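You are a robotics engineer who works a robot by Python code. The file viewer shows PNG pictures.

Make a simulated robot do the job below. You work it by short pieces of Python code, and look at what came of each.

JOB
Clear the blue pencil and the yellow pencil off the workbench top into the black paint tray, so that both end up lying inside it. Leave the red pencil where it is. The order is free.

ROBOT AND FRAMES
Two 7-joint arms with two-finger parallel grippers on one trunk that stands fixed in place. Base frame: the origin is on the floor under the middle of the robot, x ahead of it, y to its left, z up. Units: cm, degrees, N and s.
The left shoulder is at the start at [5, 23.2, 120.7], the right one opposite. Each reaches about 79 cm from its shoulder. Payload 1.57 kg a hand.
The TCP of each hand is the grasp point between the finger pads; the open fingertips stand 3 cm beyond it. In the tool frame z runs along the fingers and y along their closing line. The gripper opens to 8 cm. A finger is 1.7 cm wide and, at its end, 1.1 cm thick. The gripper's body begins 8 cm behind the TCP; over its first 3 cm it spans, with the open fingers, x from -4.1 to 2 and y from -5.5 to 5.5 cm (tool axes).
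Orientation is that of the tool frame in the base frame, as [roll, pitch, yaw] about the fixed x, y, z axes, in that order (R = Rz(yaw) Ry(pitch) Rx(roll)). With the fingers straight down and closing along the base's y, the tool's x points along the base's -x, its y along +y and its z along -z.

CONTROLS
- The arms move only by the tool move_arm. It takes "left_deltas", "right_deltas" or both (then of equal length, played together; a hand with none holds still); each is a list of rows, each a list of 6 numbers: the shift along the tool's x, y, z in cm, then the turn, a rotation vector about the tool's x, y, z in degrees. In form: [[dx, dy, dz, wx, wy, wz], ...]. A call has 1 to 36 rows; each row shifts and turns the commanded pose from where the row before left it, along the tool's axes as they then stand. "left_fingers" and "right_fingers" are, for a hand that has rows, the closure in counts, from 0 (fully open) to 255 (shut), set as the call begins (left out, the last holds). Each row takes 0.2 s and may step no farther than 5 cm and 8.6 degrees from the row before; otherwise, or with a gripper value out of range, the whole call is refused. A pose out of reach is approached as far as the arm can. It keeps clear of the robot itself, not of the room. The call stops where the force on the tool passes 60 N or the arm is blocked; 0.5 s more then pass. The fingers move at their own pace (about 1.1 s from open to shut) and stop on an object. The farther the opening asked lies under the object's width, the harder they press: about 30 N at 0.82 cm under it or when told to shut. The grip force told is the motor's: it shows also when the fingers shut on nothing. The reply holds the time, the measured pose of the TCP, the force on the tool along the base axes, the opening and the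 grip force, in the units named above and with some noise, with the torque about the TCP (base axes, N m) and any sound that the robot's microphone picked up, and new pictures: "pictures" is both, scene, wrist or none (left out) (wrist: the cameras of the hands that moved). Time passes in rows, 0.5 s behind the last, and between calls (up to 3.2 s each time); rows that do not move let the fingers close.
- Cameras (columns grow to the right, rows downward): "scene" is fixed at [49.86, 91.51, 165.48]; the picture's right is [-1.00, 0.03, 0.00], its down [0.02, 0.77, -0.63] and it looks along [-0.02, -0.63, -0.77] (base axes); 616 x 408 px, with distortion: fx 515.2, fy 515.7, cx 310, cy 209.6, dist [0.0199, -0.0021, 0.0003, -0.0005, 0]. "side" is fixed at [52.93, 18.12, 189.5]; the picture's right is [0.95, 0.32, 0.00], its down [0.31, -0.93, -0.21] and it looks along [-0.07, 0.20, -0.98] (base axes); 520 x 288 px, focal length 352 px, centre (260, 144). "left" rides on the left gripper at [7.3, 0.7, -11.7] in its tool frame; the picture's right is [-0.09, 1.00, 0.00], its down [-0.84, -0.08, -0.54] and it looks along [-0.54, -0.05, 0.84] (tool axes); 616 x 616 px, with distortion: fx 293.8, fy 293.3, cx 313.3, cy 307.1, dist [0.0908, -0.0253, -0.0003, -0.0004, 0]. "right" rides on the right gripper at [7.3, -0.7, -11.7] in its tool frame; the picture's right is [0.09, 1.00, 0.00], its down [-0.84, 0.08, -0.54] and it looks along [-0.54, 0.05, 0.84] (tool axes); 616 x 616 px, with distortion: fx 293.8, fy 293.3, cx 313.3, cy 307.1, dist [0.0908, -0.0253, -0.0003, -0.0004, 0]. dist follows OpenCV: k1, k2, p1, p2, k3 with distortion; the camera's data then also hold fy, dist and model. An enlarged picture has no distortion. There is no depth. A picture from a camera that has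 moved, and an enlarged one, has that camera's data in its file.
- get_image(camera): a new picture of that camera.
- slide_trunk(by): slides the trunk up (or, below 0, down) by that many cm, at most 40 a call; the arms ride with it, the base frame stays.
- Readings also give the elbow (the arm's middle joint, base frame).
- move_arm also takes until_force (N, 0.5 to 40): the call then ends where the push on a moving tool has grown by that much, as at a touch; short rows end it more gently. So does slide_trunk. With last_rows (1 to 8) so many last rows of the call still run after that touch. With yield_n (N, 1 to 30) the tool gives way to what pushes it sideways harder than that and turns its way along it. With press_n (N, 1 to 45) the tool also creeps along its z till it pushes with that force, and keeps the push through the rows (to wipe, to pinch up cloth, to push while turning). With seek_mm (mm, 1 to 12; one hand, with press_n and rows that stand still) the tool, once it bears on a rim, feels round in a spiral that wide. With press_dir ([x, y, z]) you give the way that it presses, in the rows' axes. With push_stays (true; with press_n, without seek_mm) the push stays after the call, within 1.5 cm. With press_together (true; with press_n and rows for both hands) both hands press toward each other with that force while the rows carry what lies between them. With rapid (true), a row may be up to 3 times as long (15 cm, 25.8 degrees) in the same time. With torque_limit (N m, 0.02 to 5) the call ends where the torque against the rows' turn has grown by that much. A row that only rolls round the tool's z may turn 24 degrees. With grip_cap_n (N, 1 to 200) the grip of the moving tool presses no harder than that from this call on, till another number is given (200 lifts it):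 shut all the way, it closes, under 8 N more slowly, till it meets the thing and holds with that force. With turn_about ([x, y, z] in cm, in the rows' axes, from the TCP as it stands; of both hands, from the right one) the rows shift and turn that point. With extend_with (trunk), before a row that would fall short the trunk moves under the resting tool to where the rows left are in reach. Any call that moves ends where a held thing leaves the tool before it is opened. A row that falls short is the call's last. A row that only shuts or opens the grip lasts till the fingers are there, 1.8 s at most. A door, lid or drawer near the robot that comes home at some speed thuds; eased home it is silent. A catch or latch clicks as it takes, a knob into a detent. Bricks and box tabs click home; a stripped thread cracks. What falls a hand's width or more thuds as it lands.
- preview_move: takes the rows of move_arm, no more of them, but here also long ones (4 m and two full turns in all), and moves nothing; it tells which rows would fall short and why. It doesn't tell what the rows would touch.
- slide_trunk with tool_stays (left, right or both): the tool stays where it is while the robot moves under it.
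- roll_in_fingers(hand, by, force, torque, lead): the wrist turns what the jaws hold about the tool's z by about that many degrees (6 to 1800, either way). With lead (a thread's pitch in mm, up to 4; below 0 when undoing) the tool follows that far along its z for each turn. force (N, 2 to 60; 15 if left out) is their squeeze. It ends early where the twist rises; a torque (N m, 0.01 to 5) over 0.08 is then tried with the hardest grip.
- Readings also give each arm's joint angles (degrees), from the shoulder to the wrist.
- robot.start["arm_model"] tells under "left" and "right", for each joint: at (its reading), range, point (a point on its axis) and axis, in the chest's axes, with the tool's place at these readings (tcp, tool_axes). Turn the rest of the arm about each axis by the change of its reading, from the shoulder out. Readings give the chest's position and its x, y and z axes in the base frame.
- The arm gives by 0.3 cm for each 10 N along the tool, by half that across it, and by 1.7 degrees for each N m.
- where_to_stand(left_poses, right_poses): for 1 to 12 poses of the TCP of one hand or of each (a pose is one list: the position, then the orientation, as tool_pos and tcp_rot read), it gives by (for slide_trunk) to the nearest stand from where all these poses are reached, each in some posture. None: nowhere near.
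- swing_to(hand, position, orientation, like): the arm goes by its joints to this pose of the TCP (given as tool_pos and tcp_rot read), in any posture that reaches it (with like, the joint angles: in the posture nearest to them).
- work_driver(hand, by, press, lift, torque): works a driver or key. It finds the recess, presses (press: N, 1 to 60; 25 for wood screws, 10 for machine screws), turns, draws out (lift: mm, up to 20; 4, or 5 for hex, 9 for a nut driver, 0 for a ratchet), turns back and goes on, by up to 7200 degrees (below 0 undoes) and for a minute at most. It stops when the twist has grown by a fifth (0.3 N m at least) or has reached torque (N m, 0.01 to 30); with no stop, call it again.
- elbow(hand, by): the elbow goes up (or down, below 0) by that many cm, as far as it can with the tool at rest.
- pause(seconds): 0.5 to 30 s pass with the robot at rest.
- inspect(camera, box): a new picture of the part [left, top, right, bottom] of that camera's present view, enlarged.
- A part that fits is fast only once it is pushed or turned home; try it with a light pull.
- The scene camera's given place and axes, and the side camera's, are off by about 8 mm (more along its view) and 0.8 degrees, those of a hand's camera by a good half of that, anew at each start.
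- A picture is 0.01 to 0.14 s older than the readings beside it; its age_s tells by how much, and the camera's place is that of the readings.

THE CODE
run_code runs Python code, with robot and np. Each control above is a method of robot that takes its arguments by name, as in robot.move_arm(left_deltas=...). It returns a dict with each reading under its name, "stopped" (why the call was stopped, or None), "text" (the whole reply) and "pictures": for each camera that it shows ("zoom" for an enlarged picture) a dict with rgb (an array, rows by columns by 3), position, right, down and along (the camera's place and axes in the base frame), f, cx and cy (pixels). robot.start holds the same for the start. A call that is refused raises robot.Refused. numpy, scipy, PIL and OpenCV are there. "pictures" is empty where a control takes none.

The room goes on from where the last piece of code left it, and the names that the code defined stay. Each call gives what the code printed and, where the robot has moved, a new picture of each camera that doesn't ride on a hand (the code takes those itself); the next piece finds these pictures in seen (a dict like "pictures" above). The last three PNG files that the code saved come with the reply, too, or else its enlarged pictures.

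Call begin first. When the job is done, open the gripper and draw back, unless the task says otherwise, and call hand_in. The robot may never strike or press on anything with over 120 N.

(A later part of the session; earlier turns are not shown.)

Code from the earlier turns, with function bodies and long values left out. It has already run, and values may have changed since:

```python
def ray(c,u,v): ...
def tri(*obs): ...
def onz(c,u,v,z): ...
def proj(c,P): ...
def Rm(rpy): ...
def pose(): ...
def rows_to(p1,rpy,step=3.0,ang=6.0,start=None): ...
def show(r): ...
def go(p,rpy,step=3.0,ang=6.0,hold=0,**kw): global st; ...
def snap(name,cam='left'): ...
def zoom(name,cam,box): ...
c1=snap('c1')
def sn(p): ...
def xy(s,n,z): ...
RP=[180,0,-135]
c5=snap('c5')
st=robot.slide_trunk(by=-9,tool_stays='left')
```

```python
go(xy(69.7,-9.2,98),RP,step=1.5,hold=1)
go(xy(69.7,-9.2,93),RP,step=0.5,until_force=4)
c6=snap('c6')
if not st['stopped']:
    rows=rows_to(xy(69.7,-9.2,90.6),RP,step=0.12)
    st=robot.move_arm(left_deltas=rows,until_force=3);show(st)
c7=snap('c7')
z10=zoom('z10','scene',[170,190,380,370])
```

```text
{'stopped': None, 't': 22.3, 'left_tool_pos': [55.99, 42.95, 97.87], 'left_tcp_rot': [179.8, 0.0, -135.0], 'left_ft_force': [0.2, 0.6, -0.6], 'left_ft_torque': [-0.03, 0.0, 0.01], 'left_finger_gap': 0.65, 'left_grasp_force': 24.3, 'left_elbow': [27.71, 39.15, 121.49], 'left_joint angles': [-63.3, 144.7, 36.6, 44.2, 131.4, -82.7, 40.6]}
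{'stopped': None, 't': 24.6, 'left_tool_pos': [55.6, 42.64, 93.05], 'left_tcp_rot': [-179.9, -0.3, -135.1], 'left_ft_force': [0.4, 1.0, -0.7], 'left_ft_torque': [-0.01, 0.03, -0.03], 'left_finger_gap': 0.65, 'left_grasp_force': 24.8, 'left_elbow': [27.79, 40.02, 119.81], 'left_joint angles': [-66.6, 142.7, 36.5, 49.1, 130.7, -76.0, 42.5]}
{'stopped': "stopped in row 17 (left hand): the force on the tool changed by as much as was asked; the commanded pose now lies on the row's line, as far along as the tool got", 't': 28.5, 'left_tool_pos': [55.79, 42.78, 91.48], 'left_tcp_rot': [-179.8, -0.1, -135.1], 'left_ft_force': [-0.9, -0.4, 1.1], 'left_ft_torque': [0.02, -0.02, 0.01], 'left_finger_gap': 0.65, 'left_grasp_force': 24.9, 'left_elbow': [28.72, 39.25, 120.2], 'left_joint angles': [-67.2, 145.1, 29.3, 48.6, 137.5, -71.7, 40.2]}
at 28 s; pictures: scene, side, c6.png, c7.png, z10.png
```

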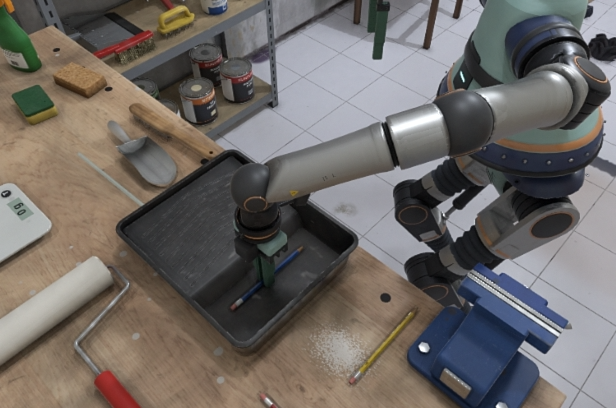

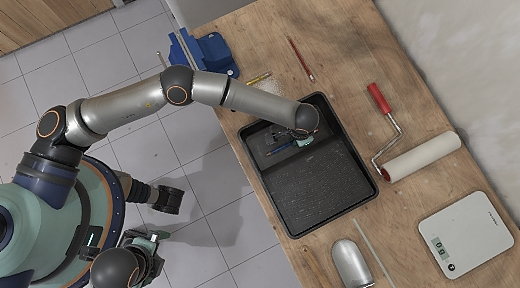

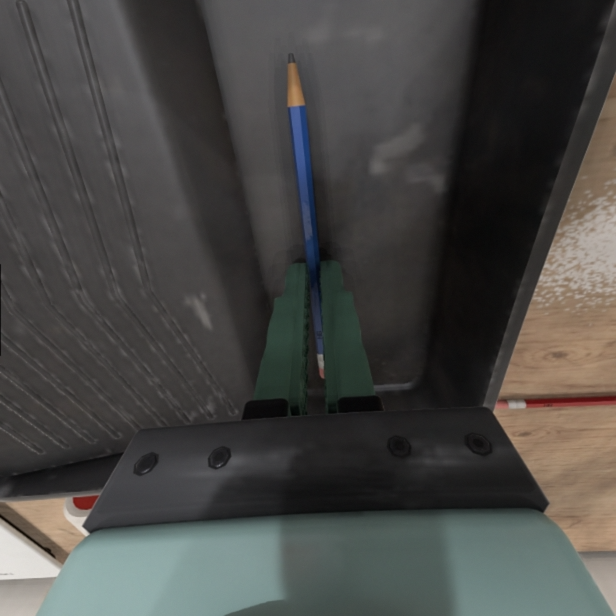

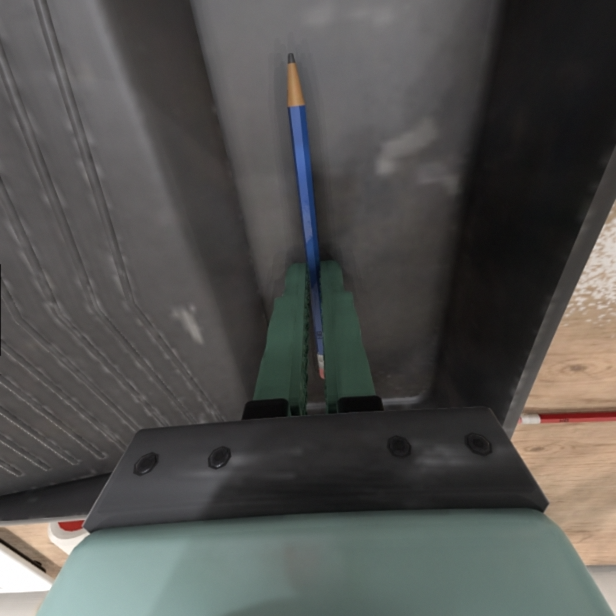

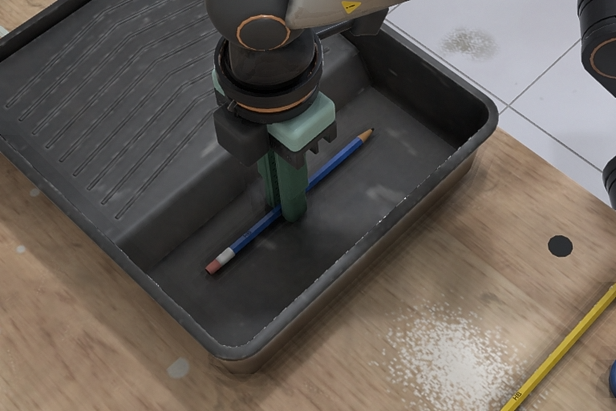

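```python
st=robot.move_arm(left_deltas=[[0,0,0.06,0,0,0]]*10,until_force=4);show(st)
r=robot.pause(seconds=0.8);show(r)
z9=zoom('z9','left',[200,30,420,400])
```

```text
{'stopped': "stopped in row 5 (left hand): the force on the tool changed by as much as was asked; the commanded pose now lies on the row's line, as far along as the tool got", 't': 29.9, 'left_tool_pos': [55.81, 42.75, 91.48], 'left_tcp_rot': [-179.8, -0.2, -135.1], 'left_ft_force': [0.4, 0.0, 1.3], 'left_ft_torque': [0.03, 0.0, 0.0], 'left_finger_gap': 0.65, 'left_grasp_force': 24.0, 'left_elbow': [28.96, 38.92, 120.14], 'left_joint angles': [-66.8, 145.9, 26.9, 48.5, 139.9, -71.1, 39.4]}
{'stopped': None, 't': 30.8, 'left_tool_pos': [55.81, 42.75, 91.48], 'left_tcp_rot': [-179.8, -0.2, -135.1], 'left_ft_force': [0.5, 0.4, 0.2], 'left_ft_torque': [0.03, -0.01, -0.03], 'left_finger_gap': 0.65, 'left_grasp_force': 24.2, 'left_elbow': [28.96, 38.92, 120.14], 'left_joint angles': [-66.8, 145.9, 26.9, 48.5, 139.9, -71.1, 39.4]}
at 31 s; pictures: scene, side, z9.png
```

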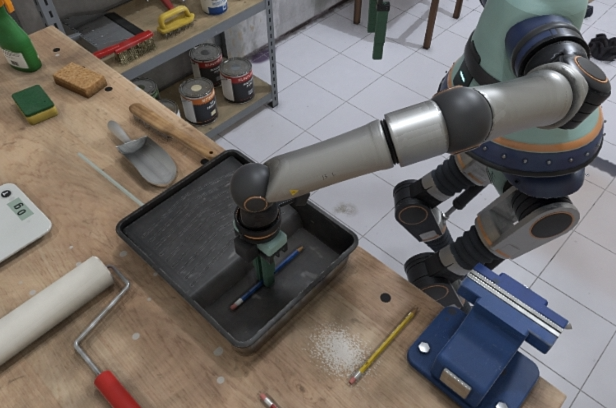

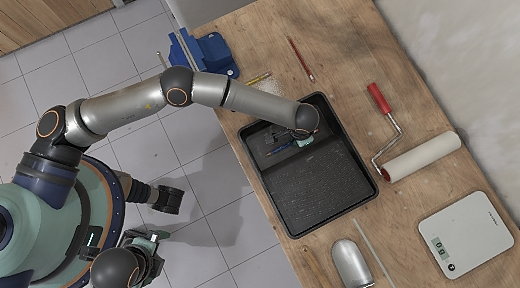

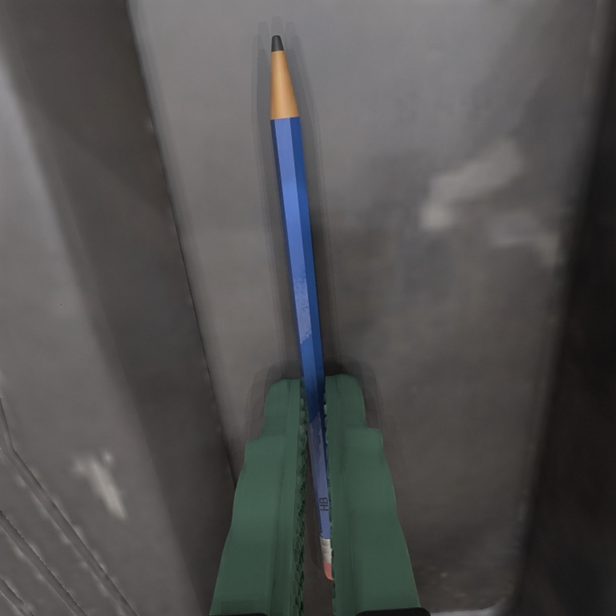

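```python
st=robot.move_arm(left_deltas=[[0]*6]*5,left_fingers=190);show(st)
go(xy(69.7,-9.2,104),RP,step=1.2)
c8=snap('c8')
go(xy(66.0,12.9,106),RP,step=2.0,hold=1,left_fingers=165)
c9=snap('c9')
z4=zoom('z4','side',[150,10,300,120])
print(robot.preview_move(left_deltas=rows_to(xy(66,12.9,90.8),RP,step=1))['text'])
```

```text
{'stopped': None, 't': 32.1, 'left_tool_pos': [55.81, 42.75, 91.48], 'left_tcp_rot': [-179.8, -0.2, -135.1], 'left_ft_force': [-0.2, 0.7, 0.4], 'left_ft_torque': [0.01, -0.04, 0.0], 'left_finger_gap': 2.05, 'left_grasp_force': 0.0, 'left_elbow': [28.81, 38.84, 120.35], 'left_joint angles': [-66.8, 145.9, 26.9, 48.5, 139.9, -71.1, 39.4]}
{'stopped': None, 't': 34.8, 'left_tool_pos': [55.72, 42.72, 103.84], 'left_tcp_rot': [-179.9, 0.2, -134.8], 'left_ft_force': [-0.6, 0.1, 0.4], 'left_ft_torque': [0.02, 0.0, -0.04], 'left_finger_gap': 2.05, 'left_grasp_force': 0.0, 'left_elbow': [27.79, 38.35, 123.56], 'left_joint angles': [-59.2, 146.9, 36.8, 39.2, 132.4, -90.0, 39.1]}
{'stopped': None, 't': 37.6, 'left_tool_pos': [37.61, 55.64, 106.27], 'left_tcp_rot': [179.8, 0.1, -134.9], 'left_ft_force': [0.8, -0.4, 0.2], 'left_ft_torque': [0.02, 0.0, -0.02], 'left_finger_gap': 2.8, 'left_grasp_force': 0.0, 'left_elbow': [10.03, 50.49, 122.62], 'left_joint angles': [-15.9, 111.9, 20.0, 74.6, 109.5, -98.1, 38.0]}
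every row is in reach
at 38 s; pictures: scene, side, c8.png, c9.png, z4.png
```

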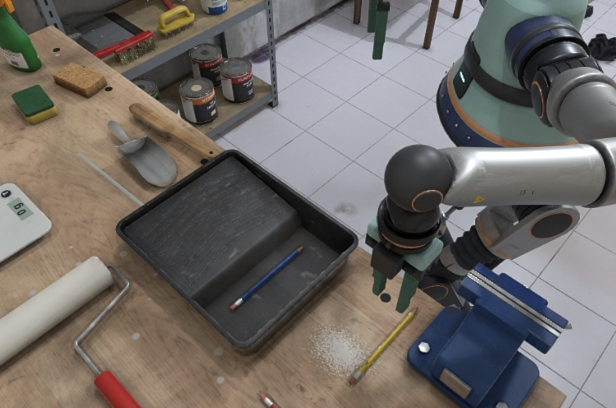

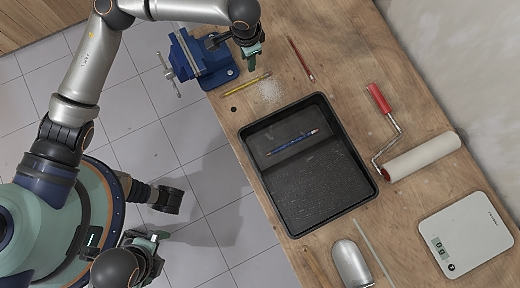

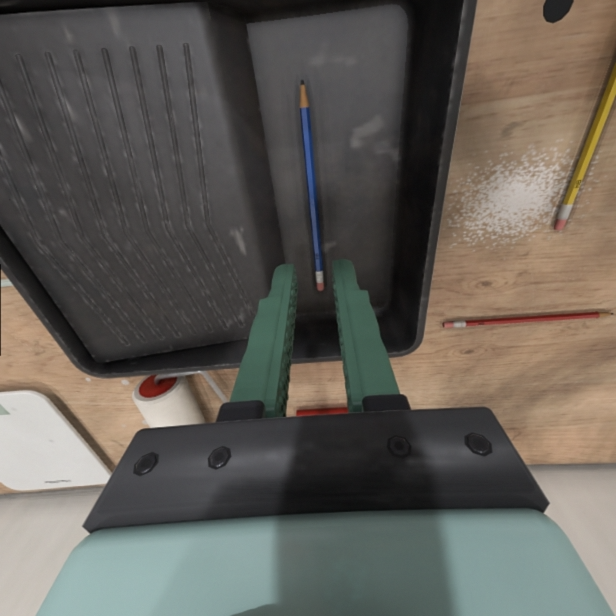

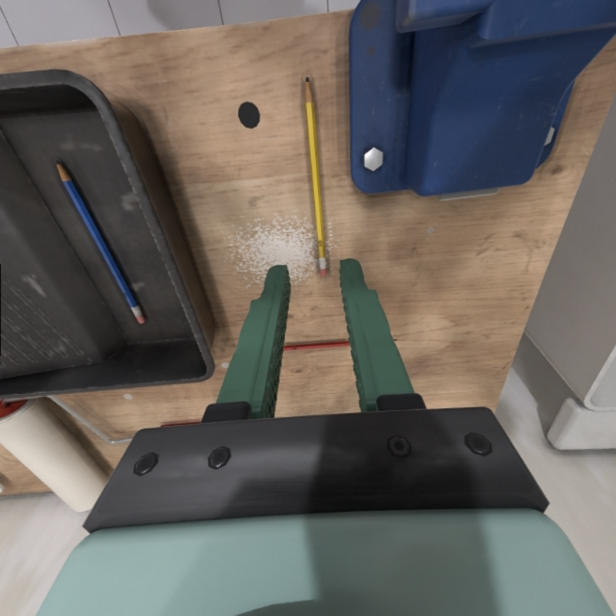

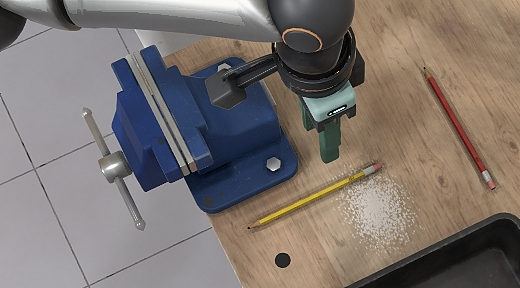

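```python
print('yel',sn(onz(c9,308,78,88.35)),sn(onz(c9,323,275,88.35)))
for uv in [(351,100),(352,170),(370,194)]: print('base',sn(onz(c9,*uv,88)),sn(onz(c9,*uv,90)))
print('jaw',sn(onz(c9,397,28,98.5)),sn(onz(c9,397,28,100)))
go(xy(66.0,12.8,95),RP,step=0.5,until_force=5,left_fingers=175)
print(sn(st['left_tool_pos']))
c10=snap('c10')
z8=zoom('z8','scene',[320,220,520,390])
```

```text
yel [56.64 13.21 88.35] [73.62 13.15 88.35]
base [58.29 16.55 88.  ] [58.32 16.34 90.  ]
base [63.37 16.58 88.  ] [63.05 16.36 90.  ]
base [65.61 18.27 88.  ] [65.15 17.94 90.  ]
jaw [55.98 17.62 98.5 ] [ 56.19  17.29 100.  ]
{'stopped': None, 't': 42.6, 'left_tool_pos': [37.73, 55.88, 94.77], 'left_tcp_rot': [179.8, 0.1, -134.8], 'left_ft_force': [0.0, -0.5, 0.4], 'left_ft_torque': [0.02, 0.02, 0.02], 'left_finger_gap': 2.53, 'left_grasp_force': 0.0, 'left_elbow': [9.56, 51.83, 117.97], 'left_joint angles': [-22.1, 103.5, 15.3, 81.8, 103.4, -84.8, 40.7]}
[66.19 12.83 94.77]
at 43 s; pictures: scene, side, c10.png, z8.png
```

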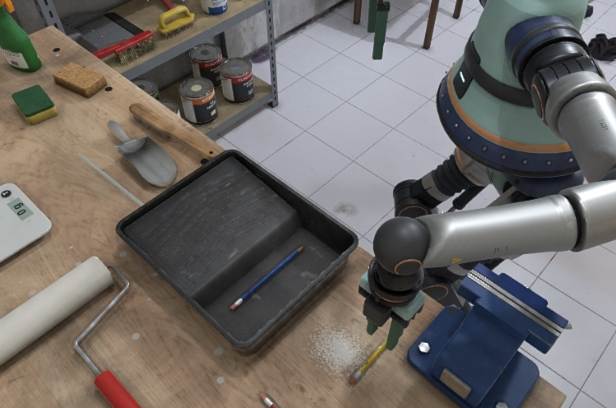

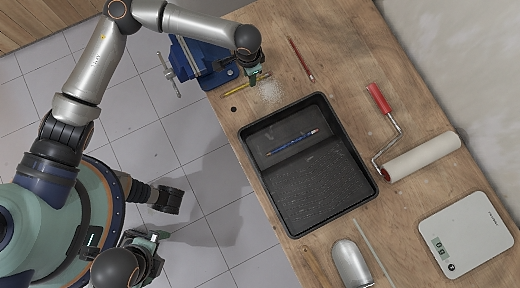

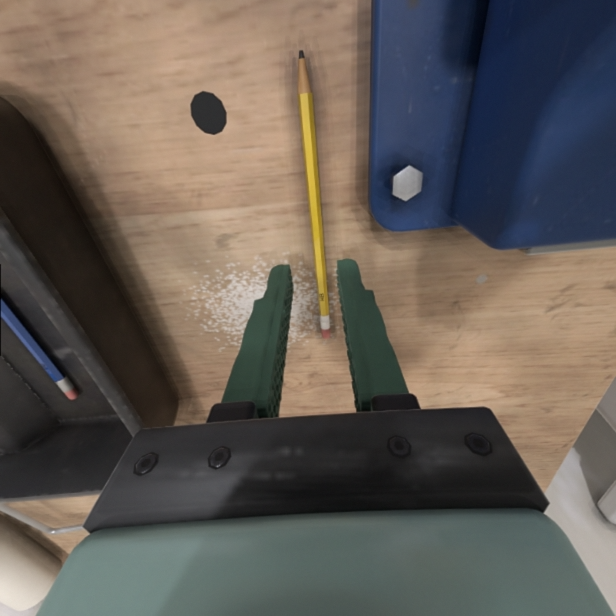

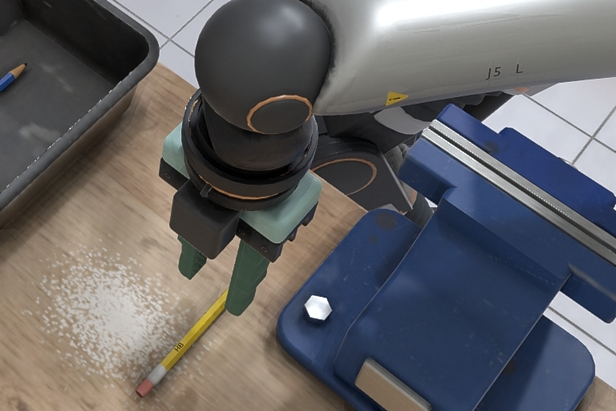

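```python
print('yel',sn(onz(c10,301.5,51,88.35)),sn(onz(c10,326,338,88.35)))
print('tips',sn(onz(c10,290,266,91.77)),sn(onz(c10,338,261,91.77)))
go(xy(65.8,12.9,92),RP,step=0.4,until_force=4)
if not st['stopped']:
    st=robot.move_arm(left_deltas=[[0,0,0.1,0,0,0]]*16,until_force=3);show(st)
st=robot.move_arm(left_deltas=[[0,0,-0.1,0,0,0],[0]*6,[0]*6]);show(st)
z9=zoom('z9','left',[240,200,400,360])
c11=snap('c11')
```

```text
yel [56.66 13.22 88.35] [73.62 13.24 88.35]
tips [65.63 11.65 91.77] [65.58 14.29 91.77]
{'stopped': None, 't': 44.5, 'left_tool_pos': [37.24, 55.6, 92.18], 'left_tcp_rot': [-179.7, 0.0, -135.4], 'left_ft_force': [-0.1, 0.2, 0.4], 'left_ft_torque': [0.0, 0.01, 0.0], 'left_finger_gap': 2.53, 'left_grasp_force': 0.0, 'left_elbow': [8.95, 52.04, 116.42], 'left_joint angles': [-22.8, 101.0, 13.9, 84.0, 101.3, -81.7, 41.4]}
{'stopped': "stopped in row 14 (left hand): the force on the tool changed by as much as was asked; the commanded pose now lies on the row's line, as far along as the tool got", 't': 47.9, 'left_tool_pos': [37.29, 55.48, 91.02], 'left_tcp_rot': [-179.7, 0.0, -135.4], 'left_ft_force': [0.5, -0.4, 0.0], 'left_ft_torque': [0.01, 0.06, 0.01], 'left_finger_gap': 2.54, 'left_grasp_force': 0.1, 'left_elbow': [9.36, 52.29, 116.58], 'left_joint angles': [-24.6, 100.9, 13.7, 84.1, 101.4, -79.8, 41.4]}
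{'stopped': None, 't': 48.5, 'left_tool_pos': [37.26, 55.54, 91.2], 'left_tcp_rot': [-179.7, 0.0, -135.4], 'left_ft_force': [-0.3, 0.0, 0.3], 'left_ft_torque': [0.02, 0.03, 0.0], 'left_finger_gap': 2.54, 'left_grasp_force': 0.1, 'left_elbow': [9.34, 51.8, 116.68], 'left_joint angles': [-24.3, 100.8, 13.7, 84.1, 101.3, -80.0, 41.4]}
at 49 s; pictures: scene, side, z9.png, c11.png
```

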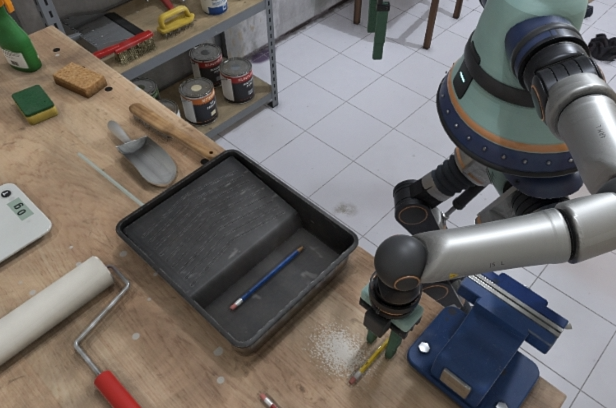

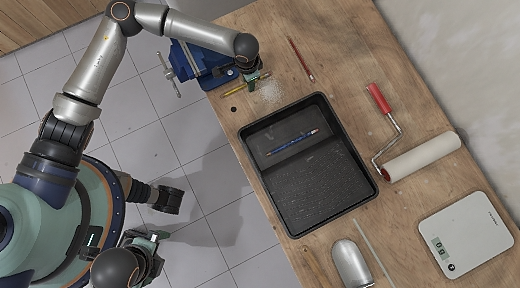

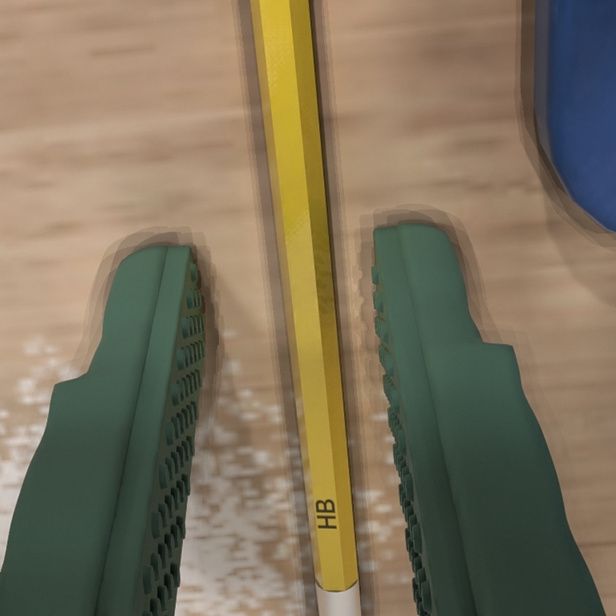

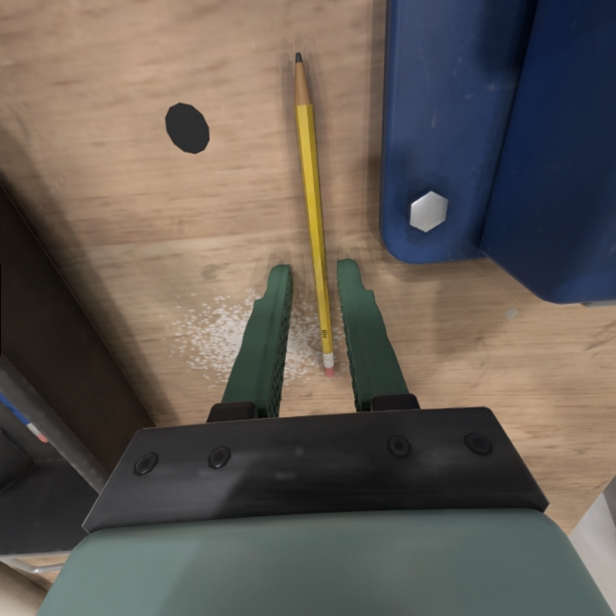

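```python
st=robot.move_arm(left_deltas=[[0,0.2,0.04,0,0,0],[0]*6,[0]*6]);show(st)
st=robot.move_arm(left_deltas=[[0]*6]*8,left_fingers=255,grip_cap_n=18);show(st)
st=robot.move_arm(left_deltas=[[0,0,-0.5,0,0,0]]*6+[[0]*6]*2);show(st)
c12=snap('c12')
z8=zoom('z8','scene',[320,270,460,400])
```

```text
{'stopped': None, 't': 49.2, 'left_tool_pos': [37.26, 55.66, 90.9], 'left_tcp_rot': [-179.7, 0.0, -135.3], 'left_ft_force': [0.8, 0.0, 0.4], 'left_ft_torque': [0.02, 0.01, 0.01], 'left_finger_gap': 2.54, 'left_grasp_force': 0.0, 'left_elbow': [8.97, 52.03, 116.28], 'left_joint angles': [-23.4, 100.1, 13.3, 84.3, 100.6, -80.5, 41.4]}
{'stopped': None, 't': 51.8, 'left_tool_pos': [37.24, 55.67, 90.9], 'left_tcp_rot': [-179.7, 0.0, -135.4], 'left_ft_force': [0.6, 0.5, 0.7], 'left_ft_torque': [0.0, -0.02, 0.0], 'left_finger_gap': 0.62, 'left_grasp_force': 24.7, 'left_elbow': [8.97, 52.03, 116.28], 'left_joint angles': [-23.4, 100.1, 13.3, 84.3, 100.5, -80.5, 41.4]}
{'stopped': None, 't': 53.5, 'left_tool_pos': [37.12, 55.74, 94.15], 'left_tcp_rot': [-179.7, 0.0, -135.4], 'left_ft_force': [-0.5, 0.1, 0.5], 'left_ft_torque': [-0.02, -0.02, 0.0], 'left_finger_gap': 0.62, 'left_grasp_force': 24.3, 'left_elbow': [8.52, 51.85, 116.97], 'left_joint angles': [-19.5, 100.9, 13.9, 83.6, 101.1, -85.1, 41.0]}
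at 54 s; pictures: scene, side, c12.png, z8.png
```

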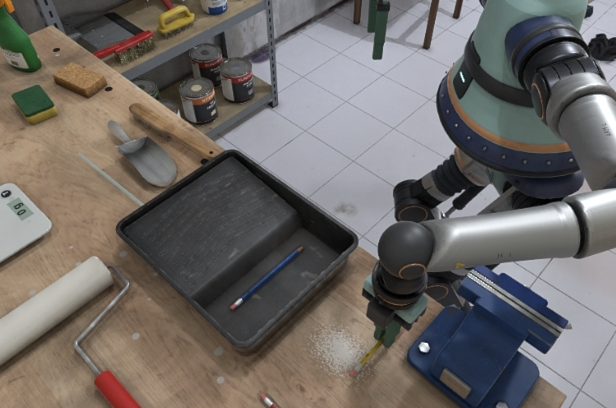

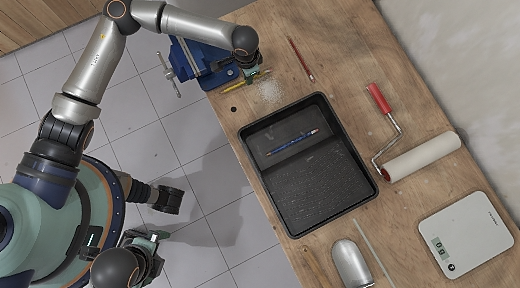

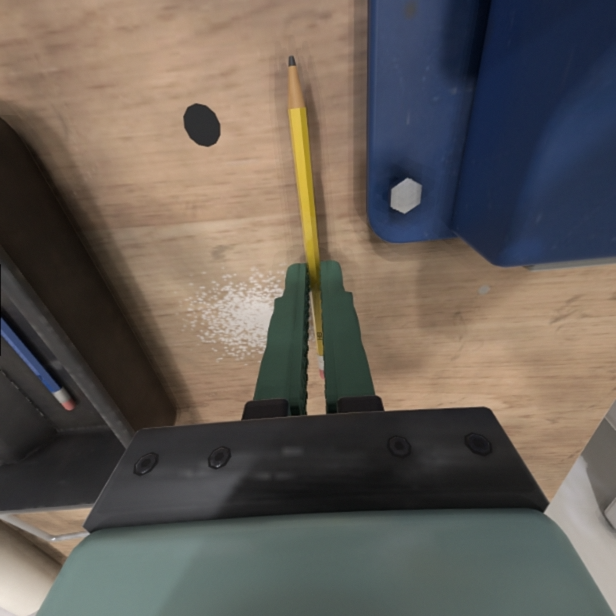

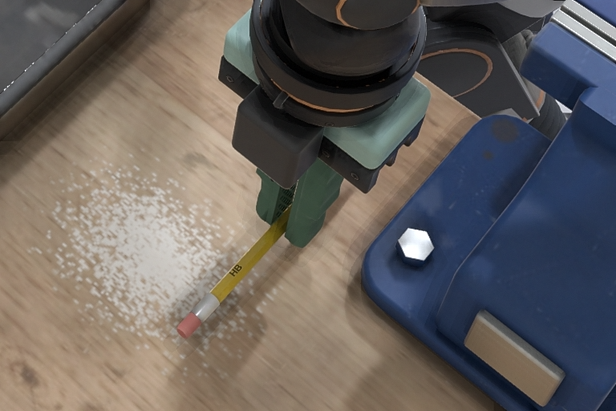

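```python
go(xy(65.8,12.5,104),RP,step=1.5)
go(xy(69.7,-5.6,104),RP,step=1.5,hold=1)
print(robot.preview_move(left_deltas=rows_to(xy(69.7,-5.6,91),RP,step=1))['text'])
go(xy(69.7,-5.6,98),RP,step=1.5,hold=1)
go(xy(69.7,-5.6,93),RP,step=0.5,until_force=4)
print(sn(st['left_tool_pos']))
c13=snap('c13')
z10=zoom('z10','scene',[170,190,380,370])
```

```text
{'stopped': None, 't': 55.4, 'left_tool_pos': [37.77, 55.34, 103.85], 'left_tcp_rot': [179.8, -0.3, -134.7], 'left_ft_force': [-0.2, -0.1, 0.7], 'left_ft_torque': [0.01, 0.0, 0.01], 'left_finger_gap': 0.62, 'left_grasp_force': 24.4, 'left_elbow': [9.92, 50.87, 121.69], 'left_joint angles': [-16.7, 110.2, 18.7, 77.1, 108.8, -95.4, 39.4]}
{'stopped': None, 't': 58.5, 'left_tool_pos': [53.29, 45.39, 104.05], 'left_tcp_rot': [-179.7, 0.3, -135.2], 'left_ft_force': [0.0, 0.9, -0.8], 'left_ft_torque': [-0.01, -0.03, 0.04], 'left_finger_gap': 0.62, 'left_grasp_force': 24.0, 'left_elbow': [24.87, 41.13, 124.6], 'left_joint angles': [-53.4, 140.3, 35.0, 48.6, 129.5, -88.1, 39.5]}
every row is in reach
{'stopped': None, 't': 60.0, 'left_tool_pos': [53.28, 45.25, 97.85], 'left_tcp_rot': [-179.9, 0.0, -134.7], 'left_ft_force': [0.1, -0.4, 0.2], 'left_ft_torque': [-0.01, -0.04, 0.01], 'left_finger_gap': 0.62, 'left_grasp_force': 23.8, 'left_elbow': [25.24, 41.85, 122.48], 'left_joint angles': [-58.1, 138.0, 34.5, 53.5, 128.5, -80.5, 41.8]}
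{'stopped': None, 't': 62.5, 'left_tool_pos': [52.94, 45.2, 93.35], 'left_tcp_rot': [-180.0, -0.2, -135.3], 'left_ft_force': [-0.5, -0.4, 0.7], 'left_ft_torque': [0.02, 0.0, 0.02], 'left_finger_gap': 0.62, 'left_grasp_force': 24.3, 'left_elbow': [25.15, 42.73, 120.58], 'left_joint angles': [-62.1, 136.5, 34.3, 56.7, 127.5, -74.3, 42.5]}
[69.4  -5.47 93.35]
at 62 s; pictures: scene, side, c13.png, z10.png
```

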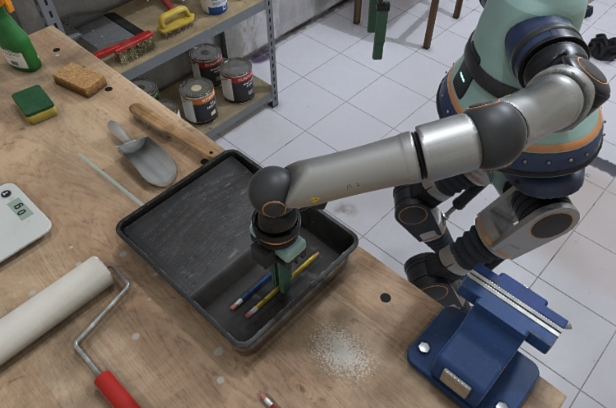

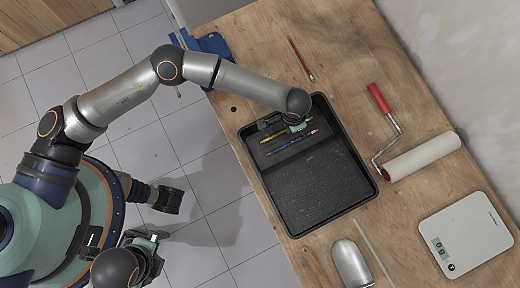

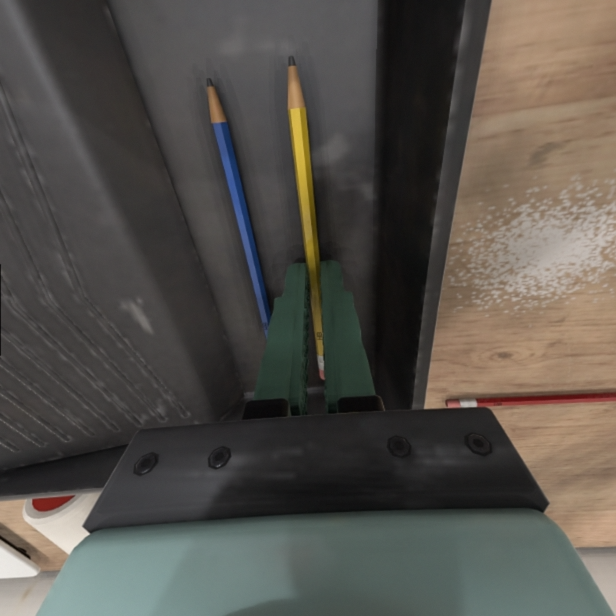

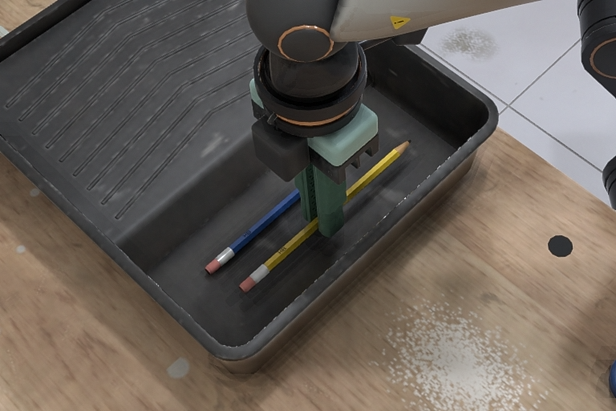

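```python
st=robot.move_arm(left_deltas=[[0,0,0.12,0,0,0]]*22,until_force=3.5);show(st)
if st['stopped'] and st['left_tool_pos'][2]<91.8:
    st=robot.move_arm(left_deltas=[[0]*6]*5,left_fingers=195);show(st)
    p,_=pose()
    go([p[0],p[1],105],RP,step=1.2)
    c14=snap('c14')
    go([40,42,116],RP,step=2.5,hold=2,left_fingers=0)
    z10=zoom('z10','scene',[170,190,440,408])
    z11=zoom('z11','side',[200,25,380,190])
```

```text
{'stopped': "stopped in row 19 (left hand): the force on the tool changed by as much as was asked; the commanded pose now lies on the row's line, as far along as the tool got", 't': 66.7, 'left_tool_pos': [52.93, 45.18, 91.41], 'left_tcp_rot': [-180.0, -0.1, -135.3], 'left_ft_force': [0.5, 0.0, -0.6], 'left_ft_torque': [0.05, 0.01, 0.01], 'left_finger_gap': 0.62, 'left_grasp_force': 24.5, 'left_elbow': [25.95, 42.43, 120.13], 'left_joint angles': [-64.3, 136.5, 34.4, 56.8, 127.4, -72.1, 42.6]}
{'stopped': None, 't': 68.0, 'left_tool_pos': [52.93, 45.18, 91.4], 'left_tcp_rot': [-180.0, -0.1, -135.3], 'left_ft_force': [0.2, 0.3, 0.0], 'left_ft_torque': [0.06, 0.0, -0.04], 'left_finger_gap': 1.85, 'left_grasp_force': 0.1, 'left_elbow': [25.95, 42.43, 120.13], 'left_joint angles': [-64.3, 136.5, 34.4, 56.8, 127.4, -72.1, 42.6]}
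{'stopped': None, 't': 70.9, 'left_tool_pos': [53.09, 45.15, 105.05], 'left_tcp_rot': [-179.9, -0.1, -134.8], 'left_ft_force': [-0.1, -0.5, -0.3], 'left_ft_torque': [-0.02, 0.01, 0.0], 'left_finger_gap': 1.85, 'left_grasp_force': 0.0, 'left_elbow': [24.75, 41.01, 124.81], 'left_joint angles': [-53.5, 140.7, 36.4, 47.1, 128.8, -90.1, 39.7]}
{'stopped': None, 't': 72.8, 'left_tool_pos': [40.33, 42.19, 115.9], 'left_tcp_rot': [179.9, 0.1, -135.3], 'left_ft_force': [-0.3, -0.4, -0.1], 'left_ft_torque': [0.0, 0.0, -0.03], 'left_finger_gap': 7.98, 'left_grasp_force': 0.0, 'left_elbow': [12.83, 45.74, 129.3], 'left_joint angles': [-18.9, 128.4, 32.1, 79.8, 124.5, -102.8, 55.6]}
at 73 s; pictures: scene, side, c14.png, z10.png, z11.png
```

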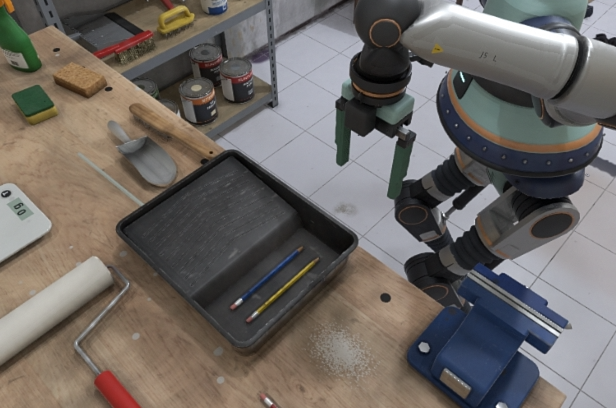

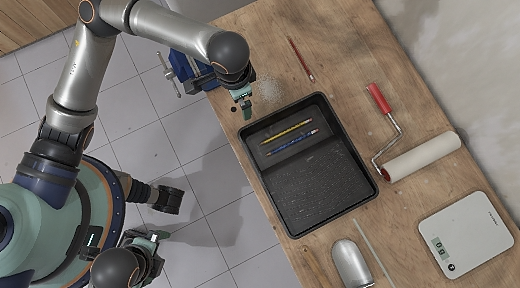

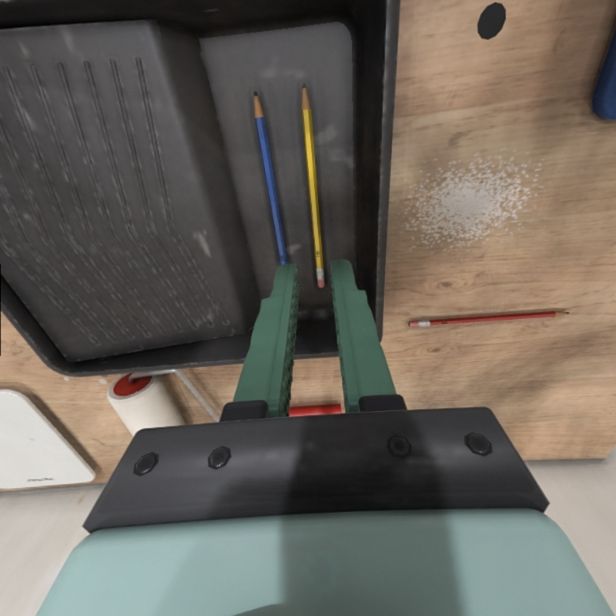

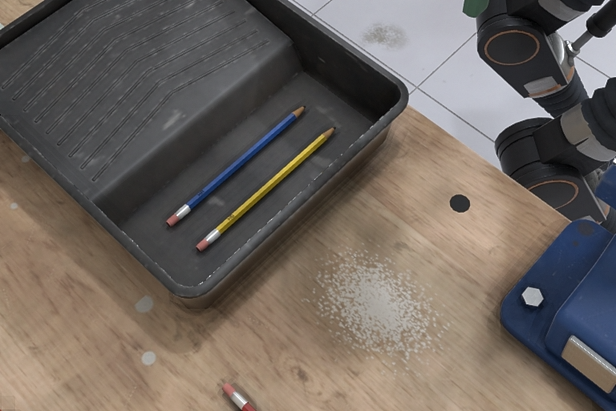

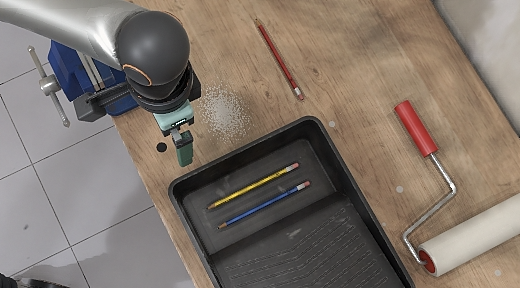

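Request:
hand_in()

```text
Handed in.
```

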